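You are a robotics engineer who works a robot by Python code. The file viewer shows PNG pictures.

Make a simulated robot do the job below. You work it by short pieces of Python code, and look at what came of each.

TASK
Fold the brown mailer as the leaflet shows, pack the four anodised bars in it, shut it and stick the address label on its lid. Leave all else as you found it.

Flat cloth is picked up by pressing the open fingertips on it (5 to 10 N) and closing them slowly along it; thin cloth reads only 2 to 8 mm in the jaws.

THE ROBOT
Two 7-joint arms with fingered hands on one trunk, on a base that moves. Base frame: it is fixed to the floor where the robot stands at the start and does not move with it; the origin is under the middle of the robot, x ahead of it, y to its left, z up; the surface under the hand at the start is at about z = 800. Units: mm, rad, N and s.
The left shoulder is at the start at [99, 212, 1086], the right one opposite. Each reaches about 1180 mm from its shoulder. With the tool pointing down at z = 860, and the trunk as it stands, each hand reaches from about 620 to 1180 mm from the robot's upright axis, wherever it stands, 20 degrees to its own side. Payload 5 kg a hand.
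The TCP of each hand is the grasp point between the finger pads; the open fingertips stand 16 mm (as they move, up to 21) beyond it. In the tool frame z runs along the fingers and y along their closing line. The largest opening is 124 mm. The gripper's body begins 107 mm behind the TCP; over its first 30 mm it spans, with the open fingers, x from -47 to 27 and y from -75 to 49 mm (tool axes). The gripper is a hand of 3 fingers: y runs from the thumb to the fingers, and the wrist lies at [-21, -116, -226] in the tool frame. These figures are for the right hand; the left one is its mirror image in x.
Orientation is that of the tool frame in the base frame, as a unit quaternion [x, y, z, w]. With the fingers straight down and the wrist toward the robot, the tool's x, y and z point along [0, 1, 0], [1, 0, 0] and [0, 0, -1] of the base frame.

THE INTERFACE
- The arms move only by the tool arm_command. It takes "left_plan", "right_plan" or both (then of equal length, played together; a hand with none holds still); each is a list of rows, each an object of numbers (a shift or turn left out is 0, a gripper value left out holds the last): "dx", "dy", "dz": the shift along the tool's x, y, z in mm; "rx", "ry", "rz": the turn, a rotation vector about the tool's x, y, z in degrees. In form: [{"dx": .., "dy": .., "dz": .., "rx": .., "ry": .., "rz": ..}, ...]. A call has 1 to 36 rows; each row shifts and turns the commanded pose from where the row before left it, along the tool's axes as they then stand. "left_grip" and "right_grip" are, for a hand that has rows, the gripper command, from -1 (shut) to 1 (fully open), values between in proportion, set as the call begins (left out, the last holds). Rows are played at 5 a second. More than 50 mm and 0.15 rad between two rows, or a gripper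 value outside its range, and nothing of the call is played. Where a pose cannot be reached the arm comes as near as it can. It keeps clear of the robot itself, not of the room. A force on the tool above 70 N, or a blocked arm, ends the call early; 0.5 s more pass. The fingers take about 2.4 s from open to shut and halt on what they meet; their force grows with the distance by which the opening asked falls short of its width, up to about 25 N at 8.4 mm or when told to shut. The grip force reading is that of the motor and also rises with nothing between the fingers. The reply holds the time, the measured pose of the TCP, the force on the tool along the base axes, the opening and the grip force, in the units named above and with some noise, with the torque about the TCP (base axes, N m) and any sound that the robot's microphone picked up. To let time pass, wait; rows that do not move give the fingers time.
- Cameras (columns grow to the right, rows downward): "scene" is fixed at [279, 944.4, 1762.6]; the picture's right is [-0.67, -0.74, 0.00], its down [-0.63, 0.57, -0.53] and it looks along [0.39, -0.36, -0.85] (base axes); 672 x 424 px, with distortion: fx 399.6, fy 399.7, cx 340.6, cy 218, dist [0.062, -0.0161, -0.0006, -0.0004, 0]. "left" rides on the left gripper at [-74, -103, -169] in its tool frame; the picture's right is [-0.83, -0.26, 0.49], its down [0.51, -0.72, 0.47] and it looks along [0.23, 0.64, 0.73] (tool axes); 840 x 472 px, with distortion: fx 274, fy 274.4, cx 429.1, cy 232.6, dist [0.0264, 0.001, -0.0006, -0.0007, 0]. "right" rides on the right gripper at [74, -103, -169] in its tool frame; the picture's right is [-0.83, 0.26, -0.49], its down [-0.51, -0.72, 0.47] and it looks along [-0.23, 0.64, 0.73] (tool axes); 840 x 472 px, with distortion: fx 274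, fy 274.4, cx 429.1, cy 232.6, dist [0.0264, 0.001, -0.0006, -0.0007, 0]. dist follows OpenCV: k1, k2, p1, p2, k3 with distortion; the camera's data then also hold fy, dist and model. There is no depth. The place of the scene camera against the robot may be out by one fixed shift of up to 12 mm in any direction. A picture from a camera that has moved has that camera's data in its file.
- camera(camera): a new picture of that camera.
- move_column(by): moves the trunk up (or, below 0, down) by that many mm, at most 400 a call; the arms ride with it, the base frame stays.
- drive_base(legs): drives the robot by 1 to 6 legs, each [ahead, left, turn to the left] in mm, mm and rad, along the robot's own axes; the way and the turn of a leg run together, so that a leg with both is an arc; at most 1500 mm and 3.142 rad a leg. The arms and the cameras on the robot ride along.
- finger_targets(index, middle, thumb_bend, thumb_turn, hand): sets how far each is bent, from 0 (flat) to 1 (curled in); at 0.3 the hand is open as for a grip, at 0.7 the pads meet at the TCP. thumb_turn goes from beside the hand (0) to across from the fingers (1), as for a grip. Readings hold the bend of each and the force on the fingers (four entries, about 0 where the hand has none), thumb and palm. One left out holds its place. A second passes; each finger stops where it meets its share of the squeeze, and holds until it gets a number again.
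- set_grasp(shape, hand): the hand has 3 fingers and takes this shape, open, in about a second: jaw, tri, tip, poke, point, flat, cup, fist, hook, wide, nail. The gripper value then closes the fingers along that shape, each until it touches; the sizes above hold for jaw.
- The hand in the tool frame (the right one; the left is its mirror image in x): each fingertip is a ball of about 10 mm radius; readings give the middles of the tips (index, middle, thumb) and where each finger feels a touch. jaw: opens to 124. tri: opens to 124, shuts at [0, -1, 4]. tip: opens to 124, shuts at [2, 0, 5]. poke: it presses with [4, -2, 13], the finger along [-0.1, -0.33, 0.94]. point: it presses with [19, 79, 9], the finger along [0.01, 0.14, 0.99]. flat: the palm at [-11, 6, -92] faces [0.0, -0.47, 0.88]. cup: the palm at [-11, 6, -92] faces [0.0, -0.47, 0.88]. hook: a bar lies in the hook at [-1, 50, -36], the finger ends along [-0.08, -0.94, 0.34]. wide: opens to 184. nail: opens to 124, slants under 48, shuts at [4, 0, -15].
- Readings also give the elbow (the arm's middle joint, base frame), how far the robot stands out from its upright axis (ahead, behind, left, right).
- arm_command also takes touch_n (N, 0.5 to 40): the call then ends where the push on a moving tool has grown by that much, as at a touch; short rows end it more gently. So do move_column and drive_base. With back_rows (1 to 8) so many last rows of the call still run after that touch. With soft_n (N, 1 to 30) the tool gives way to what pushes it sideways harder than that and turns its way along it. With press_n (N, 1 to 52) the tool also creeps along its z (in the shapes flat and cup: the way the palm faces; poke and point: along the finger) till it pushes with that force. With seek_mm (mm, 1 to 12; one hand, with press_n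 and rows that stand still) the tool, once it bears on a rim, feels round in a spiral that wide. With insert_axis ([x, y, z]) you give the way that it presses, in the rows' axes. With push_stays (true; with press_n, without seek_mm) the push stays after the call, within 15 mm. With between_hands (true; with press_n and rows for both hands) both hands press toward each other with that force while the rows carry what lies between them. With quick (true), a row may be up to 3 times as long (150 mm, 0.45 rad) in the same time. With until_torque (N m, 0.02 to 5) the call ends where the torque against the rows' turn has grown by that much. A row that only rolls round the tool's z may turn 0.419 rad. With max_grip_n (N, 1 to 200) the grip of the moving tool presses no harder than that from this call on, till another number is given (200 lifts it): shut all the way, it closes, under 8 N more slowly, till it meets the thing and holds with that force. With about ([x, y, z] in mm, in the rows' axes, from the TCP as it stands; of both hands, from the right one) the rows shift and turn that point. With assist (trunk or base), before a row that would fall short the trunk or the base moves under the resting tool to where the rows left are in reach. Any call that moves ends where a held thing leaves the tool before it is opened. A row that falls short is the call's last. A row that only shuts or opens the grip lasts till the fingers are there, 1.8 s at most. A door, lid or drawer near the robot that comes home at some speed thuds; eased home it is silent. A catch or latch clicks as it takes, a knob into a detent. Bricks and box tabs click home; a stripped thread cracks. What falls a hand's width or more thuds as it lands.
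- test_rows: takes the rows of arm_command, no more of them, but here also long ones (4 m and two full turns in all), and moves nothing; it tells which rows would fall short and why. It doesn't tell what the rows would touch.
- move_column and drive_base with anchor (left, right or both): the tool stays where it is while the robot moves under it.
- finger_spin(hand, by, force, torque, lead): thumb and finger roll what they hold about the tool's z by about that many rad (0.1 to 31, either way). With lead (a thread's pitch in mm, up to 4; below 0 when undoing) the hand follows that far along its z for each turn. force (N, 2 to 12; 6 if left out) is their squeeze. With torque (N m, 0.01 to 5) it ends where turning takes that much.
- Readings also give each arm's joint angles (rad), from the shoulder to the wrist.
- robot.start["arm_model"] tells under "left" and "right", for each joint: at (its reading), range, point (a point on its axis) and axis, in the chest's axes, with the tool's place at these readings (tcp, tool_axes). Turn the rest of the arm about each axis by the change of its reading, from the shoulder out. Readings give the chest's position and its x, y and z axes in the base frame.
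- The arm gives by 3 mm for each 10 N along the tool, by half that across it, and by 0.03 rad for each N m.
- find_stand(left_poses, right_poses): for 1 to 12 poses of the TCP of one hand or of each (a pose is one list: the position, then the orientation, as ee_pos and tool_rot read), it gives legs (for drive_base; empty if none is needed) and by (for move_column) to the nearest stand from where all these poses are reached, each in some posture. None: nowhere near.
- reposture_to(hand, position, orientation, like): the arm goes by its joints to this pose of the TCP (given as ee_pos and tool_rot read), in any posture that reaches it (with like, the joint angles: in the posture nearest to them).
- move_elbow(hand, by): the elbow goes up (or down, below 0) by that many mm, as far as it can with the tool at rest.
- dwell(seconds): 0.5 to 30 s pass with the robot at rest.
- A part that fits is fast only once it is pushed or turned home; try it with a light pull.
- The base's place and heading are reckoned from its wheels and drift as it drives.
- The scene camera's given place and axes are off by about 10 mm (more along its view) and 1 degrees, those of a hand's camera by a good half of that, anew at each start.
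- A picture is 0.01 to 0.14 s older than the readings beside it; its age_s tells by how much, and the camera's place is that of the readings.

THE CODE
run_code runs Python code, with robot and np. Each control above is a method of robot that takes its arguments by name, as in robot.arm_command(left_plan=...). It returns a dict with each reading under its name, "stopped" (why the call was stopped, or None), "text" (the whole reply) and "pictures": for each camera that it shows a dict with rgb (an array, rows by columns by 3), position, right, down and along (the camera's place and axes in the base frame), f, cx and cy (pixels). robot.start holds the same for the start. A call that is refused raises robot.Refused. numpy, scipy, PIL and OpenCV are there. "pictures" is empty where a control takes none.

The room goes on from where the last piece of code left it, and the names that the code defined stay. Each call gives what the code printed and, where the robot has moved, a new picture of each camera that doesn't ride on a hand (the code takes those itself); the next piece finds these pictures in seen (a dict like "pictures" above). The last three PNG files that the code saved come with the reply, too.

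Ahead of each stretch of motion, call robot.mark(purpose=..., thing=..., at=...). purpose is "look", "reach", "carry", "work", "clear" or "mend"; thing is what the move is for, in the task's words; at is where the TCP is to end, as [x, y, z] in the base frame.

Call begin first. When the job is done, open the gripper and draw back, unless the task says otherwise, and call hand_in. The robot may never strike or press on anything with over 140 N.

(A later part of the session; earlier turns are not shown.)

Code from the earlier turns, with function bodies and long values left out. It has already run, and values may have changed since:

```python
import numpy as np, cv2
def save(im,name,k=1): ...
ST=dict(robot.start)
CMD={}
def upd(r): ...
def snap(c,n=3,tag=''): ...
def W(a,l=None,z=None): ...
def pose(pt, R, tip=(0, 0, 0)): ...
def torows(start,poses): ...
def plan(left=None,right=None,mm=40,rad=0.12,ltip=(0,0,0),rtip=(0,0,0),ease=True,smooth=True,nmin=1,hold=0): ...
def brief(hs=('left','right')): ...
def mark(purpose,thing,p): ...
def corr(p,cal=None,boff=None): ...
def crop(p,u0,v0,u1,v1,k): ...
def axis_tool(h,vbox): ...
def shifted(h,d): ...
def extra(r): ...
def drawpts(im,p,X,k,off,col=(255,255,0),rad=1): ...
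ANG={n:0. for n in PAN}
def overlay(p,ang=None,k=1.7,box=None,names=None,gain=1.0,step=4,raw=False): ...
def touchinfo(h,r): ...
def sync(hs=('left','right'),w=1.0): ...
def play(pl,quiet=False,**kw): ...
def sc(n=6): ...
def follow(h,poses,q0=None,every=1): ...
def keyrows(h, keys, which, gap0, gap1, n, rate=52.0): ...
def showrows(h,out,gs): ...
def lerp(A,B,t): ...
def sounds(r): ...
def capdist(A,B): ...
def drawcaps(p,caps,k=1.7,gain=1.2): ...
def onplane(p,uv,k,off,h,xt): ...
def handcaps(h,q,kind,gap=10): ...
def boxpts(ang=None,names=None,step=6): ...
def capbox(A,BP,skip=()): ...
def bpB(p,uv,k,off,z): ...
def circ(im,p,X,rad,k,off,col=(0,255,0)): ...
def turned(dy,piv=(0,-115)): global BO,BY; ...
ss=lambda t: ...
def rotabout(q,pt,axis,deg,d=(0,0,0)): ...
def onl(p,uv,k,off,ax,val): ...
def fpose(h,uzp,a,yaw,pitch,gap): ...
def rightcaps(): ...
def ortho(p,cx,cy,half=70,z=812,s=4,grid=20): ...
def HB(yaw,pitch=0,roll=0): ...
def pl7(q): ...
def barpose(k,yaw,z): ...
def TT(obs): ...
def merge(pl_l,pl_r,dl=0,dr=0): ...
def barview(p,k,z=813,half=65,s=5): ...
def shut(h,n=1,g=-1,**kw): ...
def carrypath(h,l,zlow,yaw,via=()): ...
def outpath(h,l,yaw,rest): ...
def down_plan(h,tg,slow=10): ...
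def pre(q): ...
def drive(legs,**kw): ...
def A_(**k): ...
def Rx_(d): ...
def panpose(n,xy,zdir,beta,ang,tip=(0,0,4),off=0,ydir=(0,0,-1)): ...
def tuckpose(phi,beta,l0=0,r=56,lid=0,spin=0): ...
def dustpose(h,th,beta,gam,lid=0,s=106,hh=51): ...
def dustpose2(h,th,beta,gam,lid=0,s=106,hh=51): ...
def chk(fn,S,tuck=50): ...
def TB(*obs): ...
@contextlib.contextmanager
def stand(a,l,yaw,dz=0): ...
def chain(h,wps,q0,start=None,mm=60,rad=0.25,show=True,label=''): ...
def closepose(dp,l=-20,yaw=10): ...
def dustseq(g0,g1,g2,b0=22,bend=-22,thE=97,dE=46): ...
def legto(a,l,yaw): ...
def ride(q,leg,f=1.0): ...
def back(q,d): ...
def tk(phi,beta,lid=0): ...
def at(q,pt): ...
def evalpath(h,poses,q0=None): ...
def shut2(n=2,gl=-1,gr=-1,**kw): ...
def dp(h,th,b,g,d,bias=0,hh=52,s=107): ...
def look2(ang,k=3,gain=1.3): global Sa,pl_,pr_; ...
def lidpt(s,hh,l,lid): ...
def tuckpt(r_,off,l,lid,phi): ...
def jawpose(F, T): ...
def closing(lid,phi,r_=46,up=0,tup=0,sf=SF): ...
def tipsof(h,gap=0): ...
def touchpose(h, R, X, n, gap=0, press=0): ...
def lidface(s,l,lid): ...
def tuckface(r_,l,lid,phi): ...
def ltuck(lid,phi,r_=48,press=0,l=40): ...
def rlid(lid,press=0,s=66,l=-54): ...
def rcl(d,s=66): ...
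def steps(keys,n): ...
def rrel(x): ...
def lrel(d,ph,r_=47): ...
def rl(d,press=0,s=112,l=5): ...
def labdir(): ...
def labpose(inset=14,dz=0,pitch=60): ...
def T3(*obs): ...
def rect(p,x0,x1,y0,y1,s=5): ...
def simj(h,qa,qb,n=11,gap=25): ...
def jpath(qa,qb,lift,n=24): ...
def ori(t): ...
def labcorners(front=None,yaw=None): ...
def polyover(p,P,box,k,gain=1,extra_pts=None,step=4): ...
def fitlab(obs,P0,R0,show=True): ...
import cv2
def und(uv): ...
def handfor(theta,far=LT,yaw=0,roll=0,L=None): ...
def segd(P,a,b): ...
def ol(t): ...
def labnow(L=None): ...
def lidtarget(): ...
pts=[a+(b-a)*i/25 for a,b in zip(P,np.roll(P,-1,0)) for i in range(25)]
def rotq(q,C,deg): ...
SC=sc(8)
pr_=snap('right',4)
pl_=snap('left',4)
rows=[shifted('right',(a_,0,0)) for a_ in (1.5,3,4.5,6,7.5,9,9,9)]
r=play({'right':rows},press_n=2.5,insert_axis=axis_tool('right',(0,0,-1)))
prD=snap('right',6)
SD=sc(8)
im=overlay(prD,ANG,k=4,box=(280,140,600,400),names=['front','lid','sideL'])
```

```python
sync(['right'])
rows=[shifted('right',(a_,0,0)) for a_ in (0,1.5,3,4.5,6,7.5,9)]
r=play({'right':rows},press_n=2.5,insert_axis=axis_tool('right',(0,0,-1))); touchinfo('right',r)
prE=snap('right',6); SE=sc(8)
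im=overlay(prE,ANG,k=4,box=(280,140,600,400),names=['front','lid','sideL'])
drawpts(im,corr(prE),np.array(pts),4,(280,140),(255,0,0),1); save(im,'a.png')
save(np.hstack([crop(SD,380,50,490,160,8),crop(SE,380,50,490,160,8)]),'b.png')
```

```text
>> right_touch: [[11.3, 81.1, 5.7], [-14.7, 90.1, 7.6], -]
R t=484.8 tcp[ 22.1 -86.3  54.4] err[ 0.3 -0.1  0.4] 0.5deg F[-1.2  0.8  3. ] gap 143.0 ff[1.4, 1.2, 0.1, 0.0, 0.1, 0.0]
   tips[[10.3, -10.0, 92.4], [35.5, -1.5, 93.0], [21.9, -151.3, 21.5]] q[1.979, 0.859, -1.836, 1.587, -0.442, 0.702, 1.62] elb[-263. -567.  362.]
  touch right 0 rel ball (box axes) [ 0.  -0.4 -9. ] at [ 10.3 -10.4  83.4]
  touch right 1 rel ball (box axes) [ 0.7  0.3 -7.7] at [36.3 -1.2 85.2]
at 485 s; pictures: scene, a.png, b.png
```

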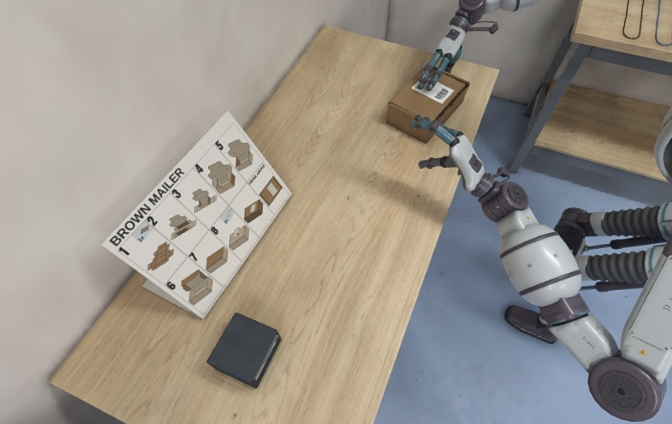

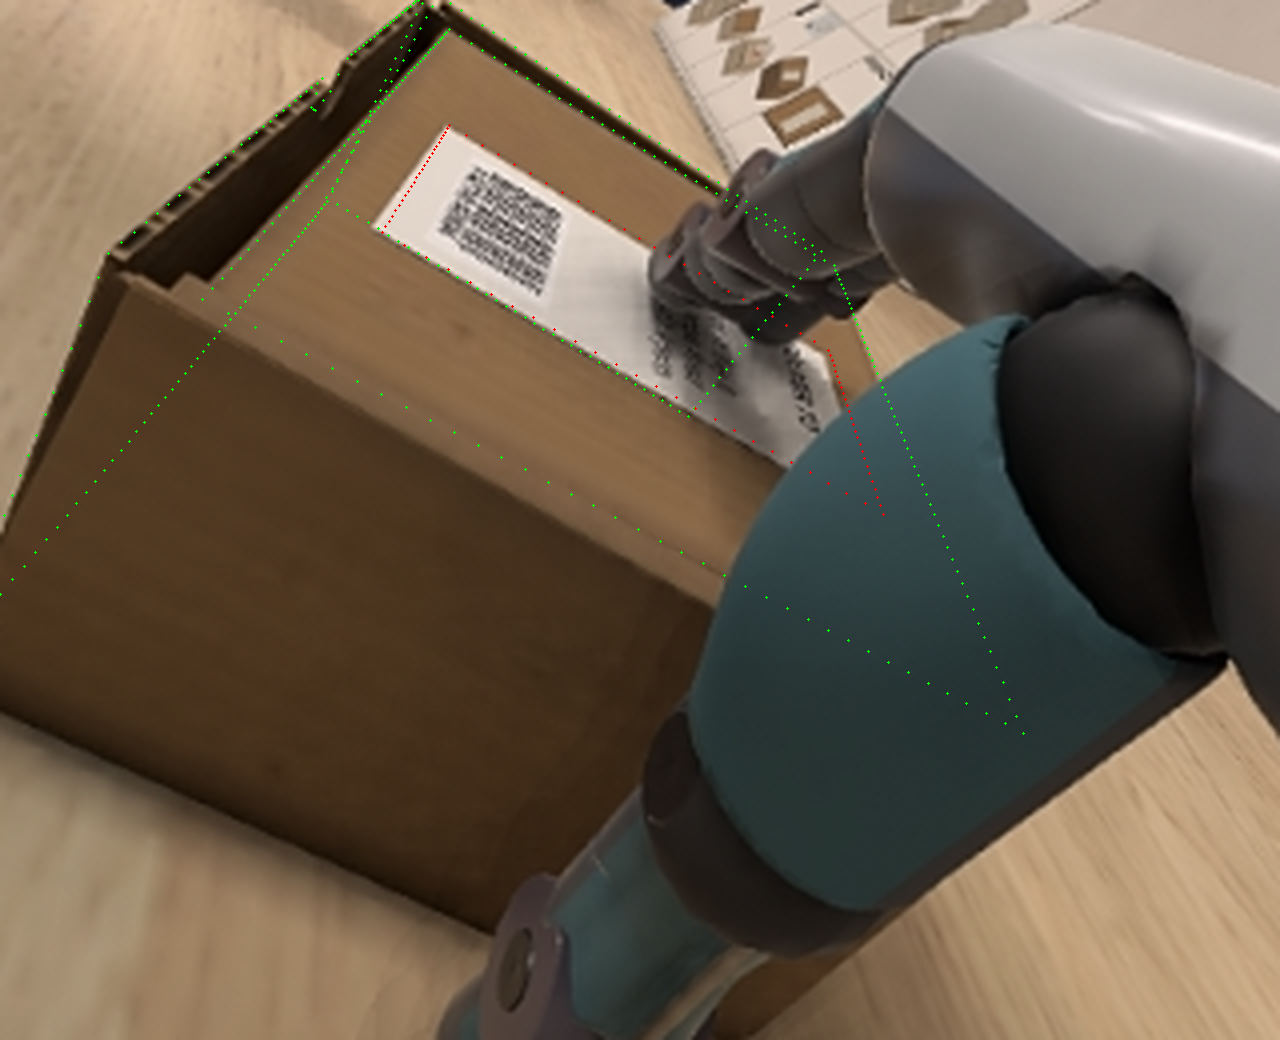

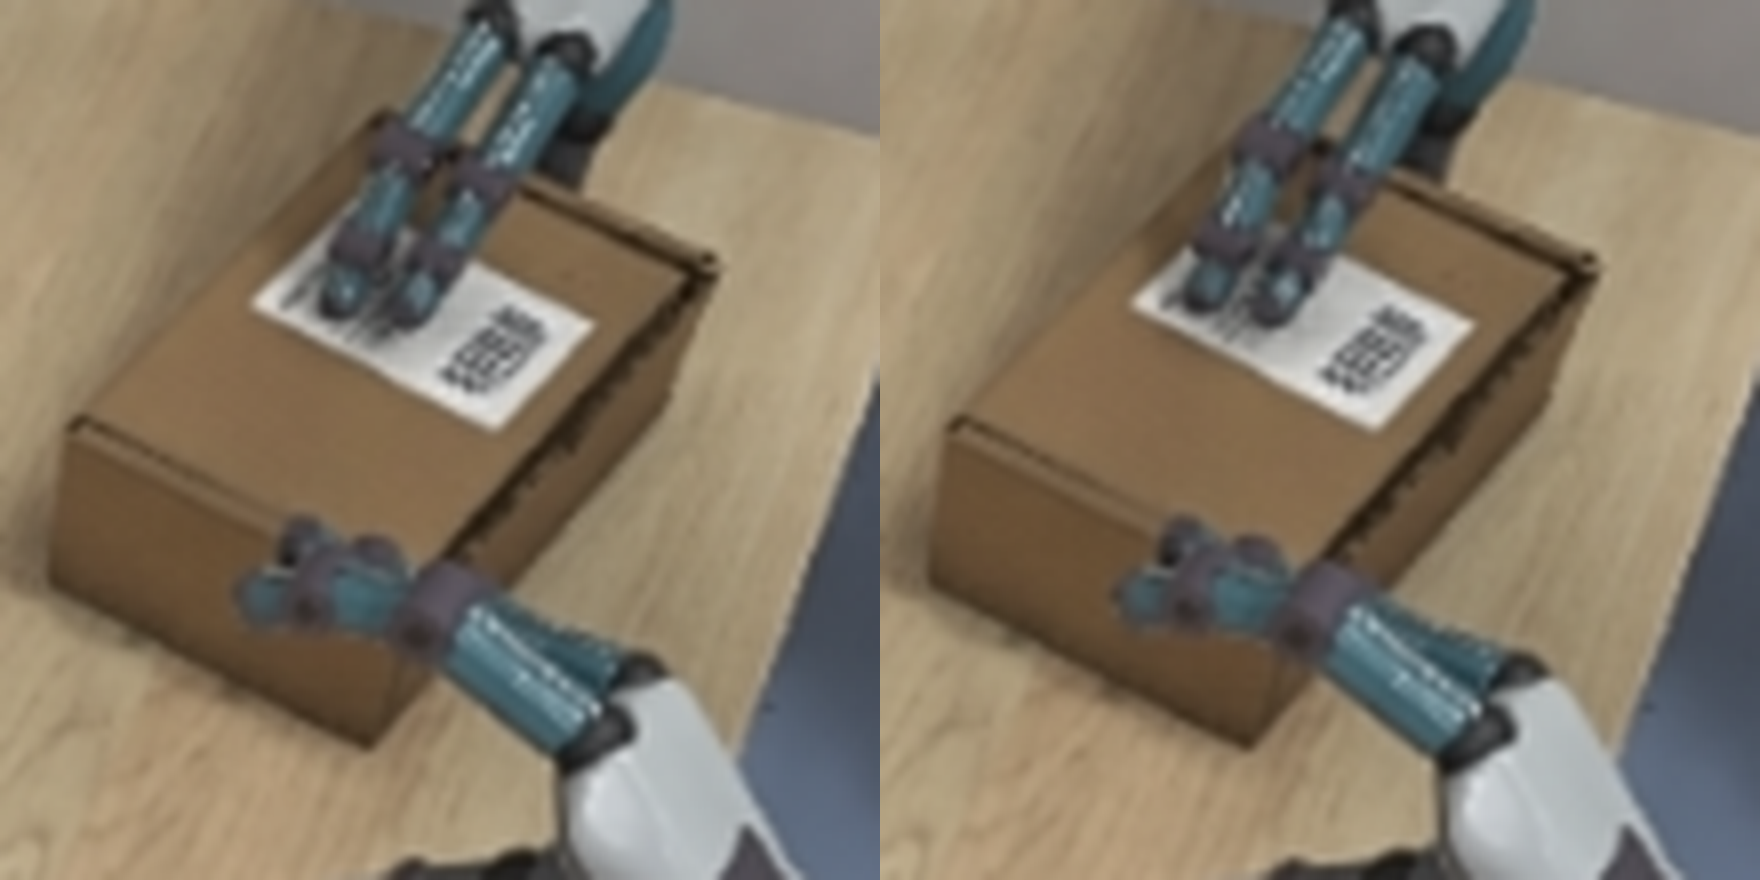

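```python
sync(['right'])
endR=pose((-10,-190,235),CMD['right'][1])
pl=plan(right=[shifted('right',(-2,-14,60)),endR],mm=30,rad=0.1)
follow('right',pl['right'],every=3)
t=robot.test_rows(right_plan=torows(CMD['right'],pl['right'])); print([l for l in t['text'].split('\n') if l.startswith('test')])
if 'every row is in reach' in t['text']:
    mark('clear','brown mailer',endR[0])
    r=play(pl)
    prF=snap('right',6); SF=sc(8)
    save(crop(prF,100,0,740,472,2.2),'a.png'); save(crop(SF,370,20,520,170,7),'b.png')
```

```text
0 [ 2.    0.87 -1.84  1.59 -0.44  0.71  1.63] err 0.0 margin 0.73 elbow [-263. -568.  368.] wrist [  47. -288.  222.]
   3 [ 2.12  0.94 -1.84  1.66 -0.46  0.77  1.73] err 0.0 margin 0.72 elbow [-284. -593.  408.] wrist [  42. -313.  299.]
   6 [ 2.23  1.05 -1.84  1.72 -0.47  0.87  1.8 ] err 0.0 margin 0.72 elbow [-325. -628.  436.] wrist [  24. -363.  368.]
   8 [ 2.26  1.1  -1.84  1.73 -0.47  0.92  1.82] err 0.0 margin 0.70 elbow [-345. -643.  442.] wrist [  15. -390.  391.]
[]
R t=487.2 tcp[ -10.7 -189.2  233.5] err[-0.7  0.8 -1.5] 0.7deg F[0.3 0.8 0.2] gap 147.8 ff[0.1, 0.0, 0.0, 0.0, 0.0, 0.1]
   tips[[-21.4, -109.2, 275.2], [5.9, -103.4, 271.6], [-11.0, -254.7, 201.7]] q[2.292, 1.098, -1.873, 1.744, -0.464, 0.895, 1.822] elb[-347. -642.  451.]
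at 487 s; pictures: scene, a.png, b.png
```

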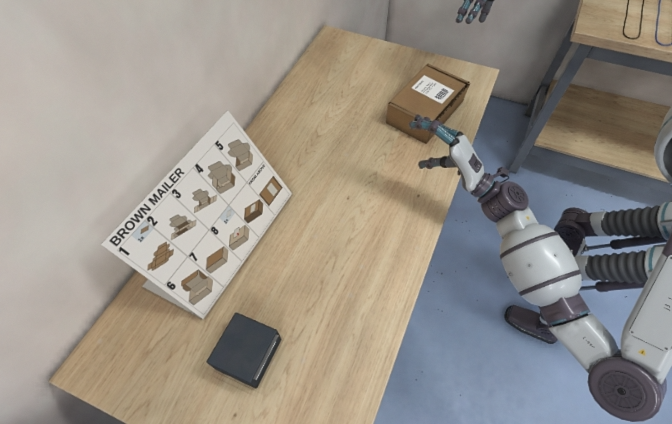

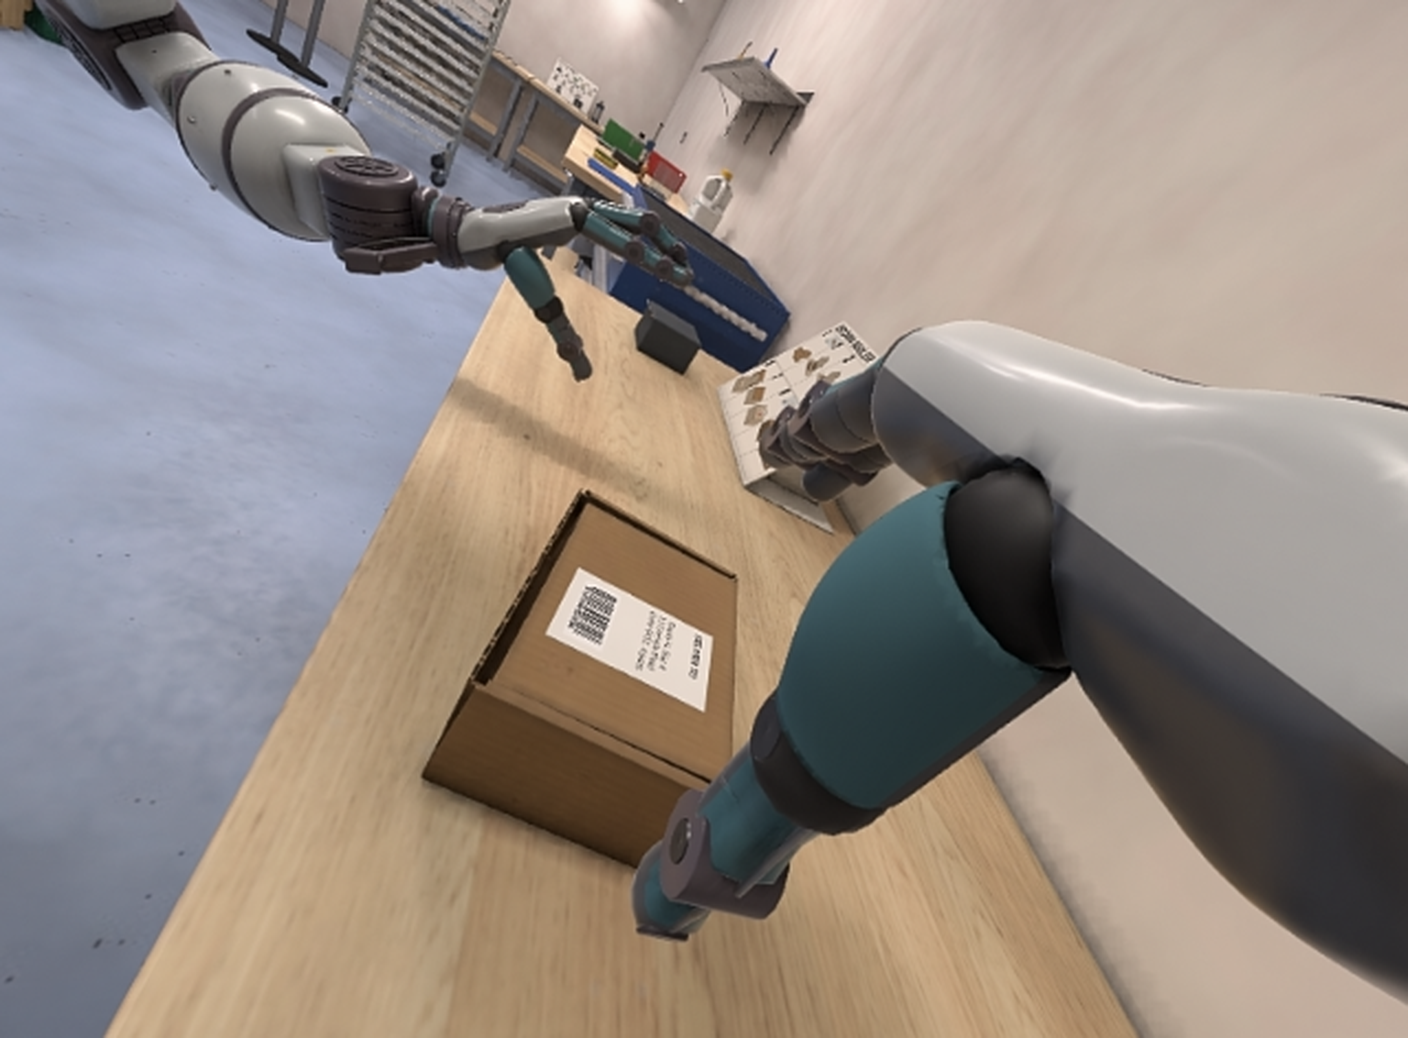

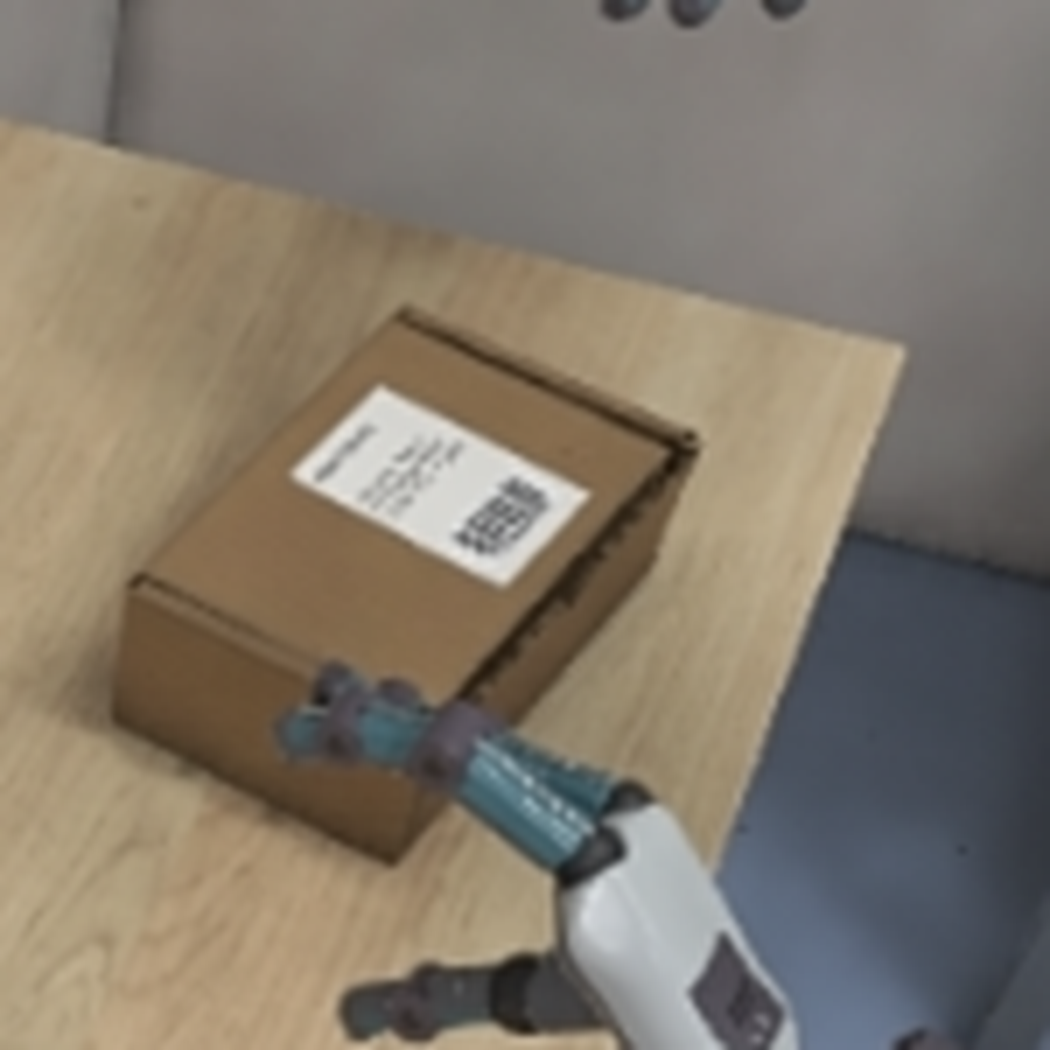

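```python
r=upd(robot.dwell(seconds=3)); extra(r)
SG=sc(8); prG=snap('right',6)
s0=robot.start['pictures']['scene']
save(np.vstack([crop(s0,0,0,672,424,1.3),crop(SG,0,0,672,424,1.3)]),'a.png')
im=overlay(prG,ANG,k=5,box=(270,200,470,420),names=['front','lid','sideL','sideR'])
drawpts(im,corr(prG),np.array(pts),5,(270,200),(255,0,0),1); save(im,'b.png')
g=lambda p,b: cv2.cvtColor(p['rgb'],cv2.COLOR_RGB2GRAY)[b[1]:b[3],b[0]:b[2]].astype(np.float32)
print('leaflet shift px',np.round(cv2.phaseCorrelate(g(s0,(100,110,260,300)),g(SG,(100,110,260,300)))[0],2))
print('box/label shift in 3 s px',np.round(cv2.phaseCorrelate(g(SF,(400,60,470,112)),g(SG,(400,60,470,112)))[0],2))
```

```text
>> left_mean force: [-0.05, 0.07, -0.05] | right_mean force: [-0.09, 0.18, -0.03]
leaflet shift px [ 0.01 -0.  ]
box/label shift in 3 s px [-0.01  0.01]
at 490 s; pictures: scene, a.png, b.png
```

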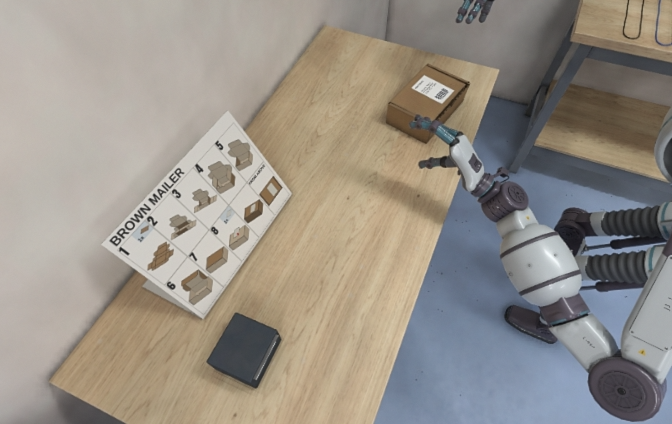

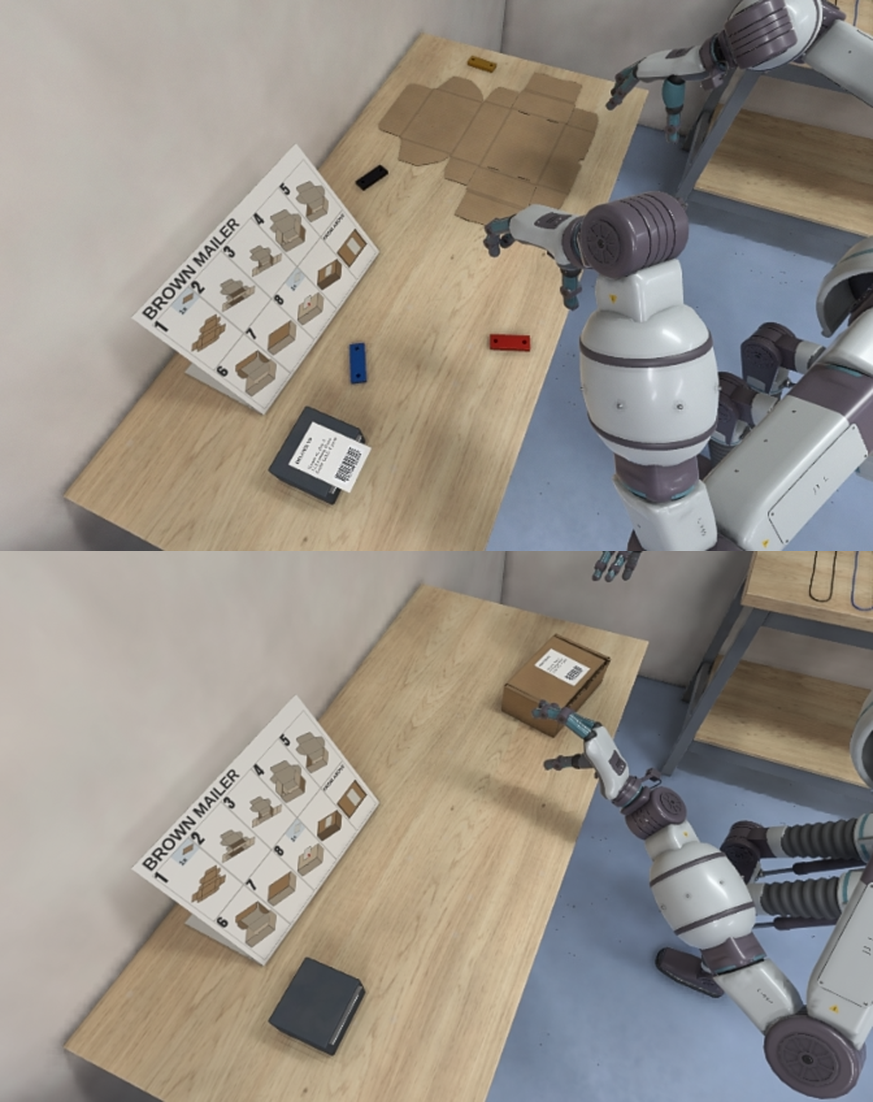

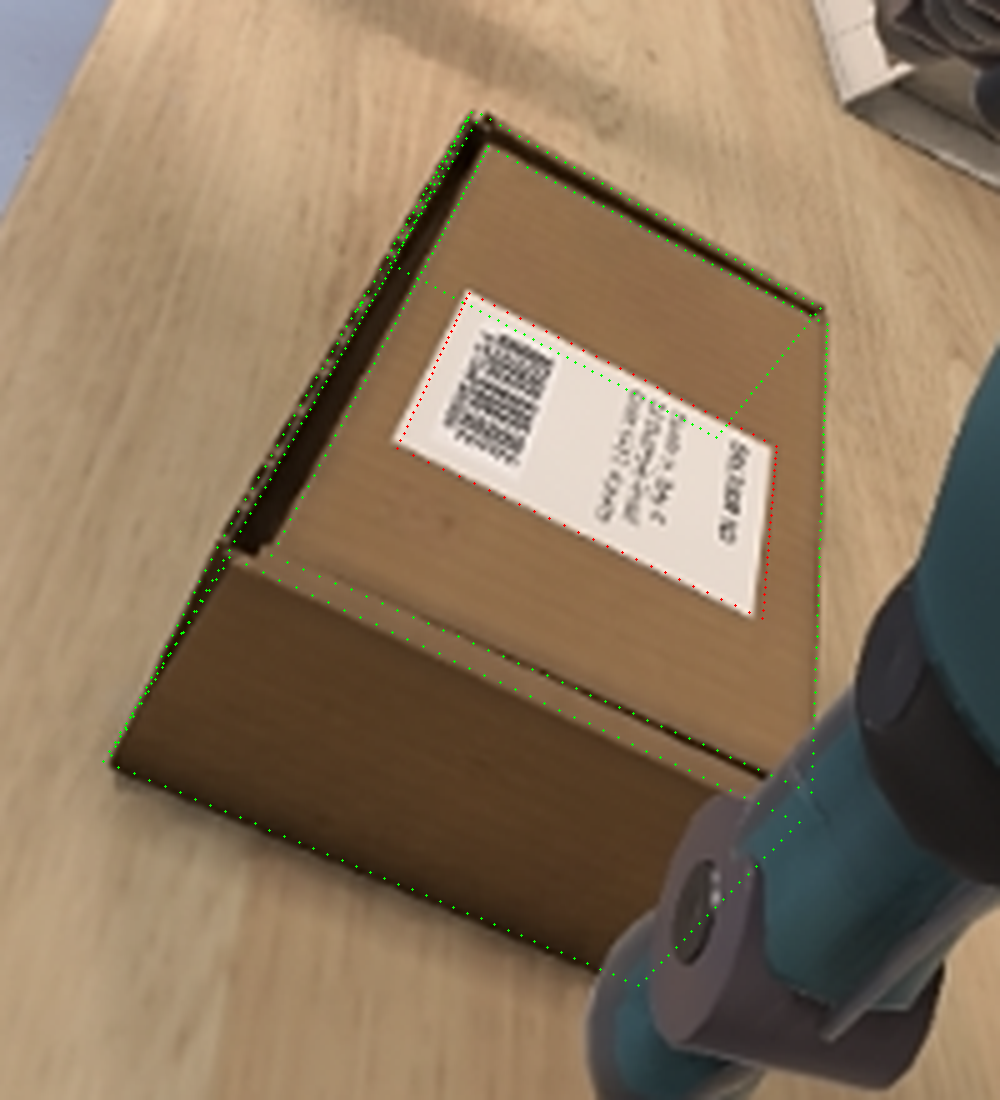

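Request:
hand_in()

```text
Handed in.
```

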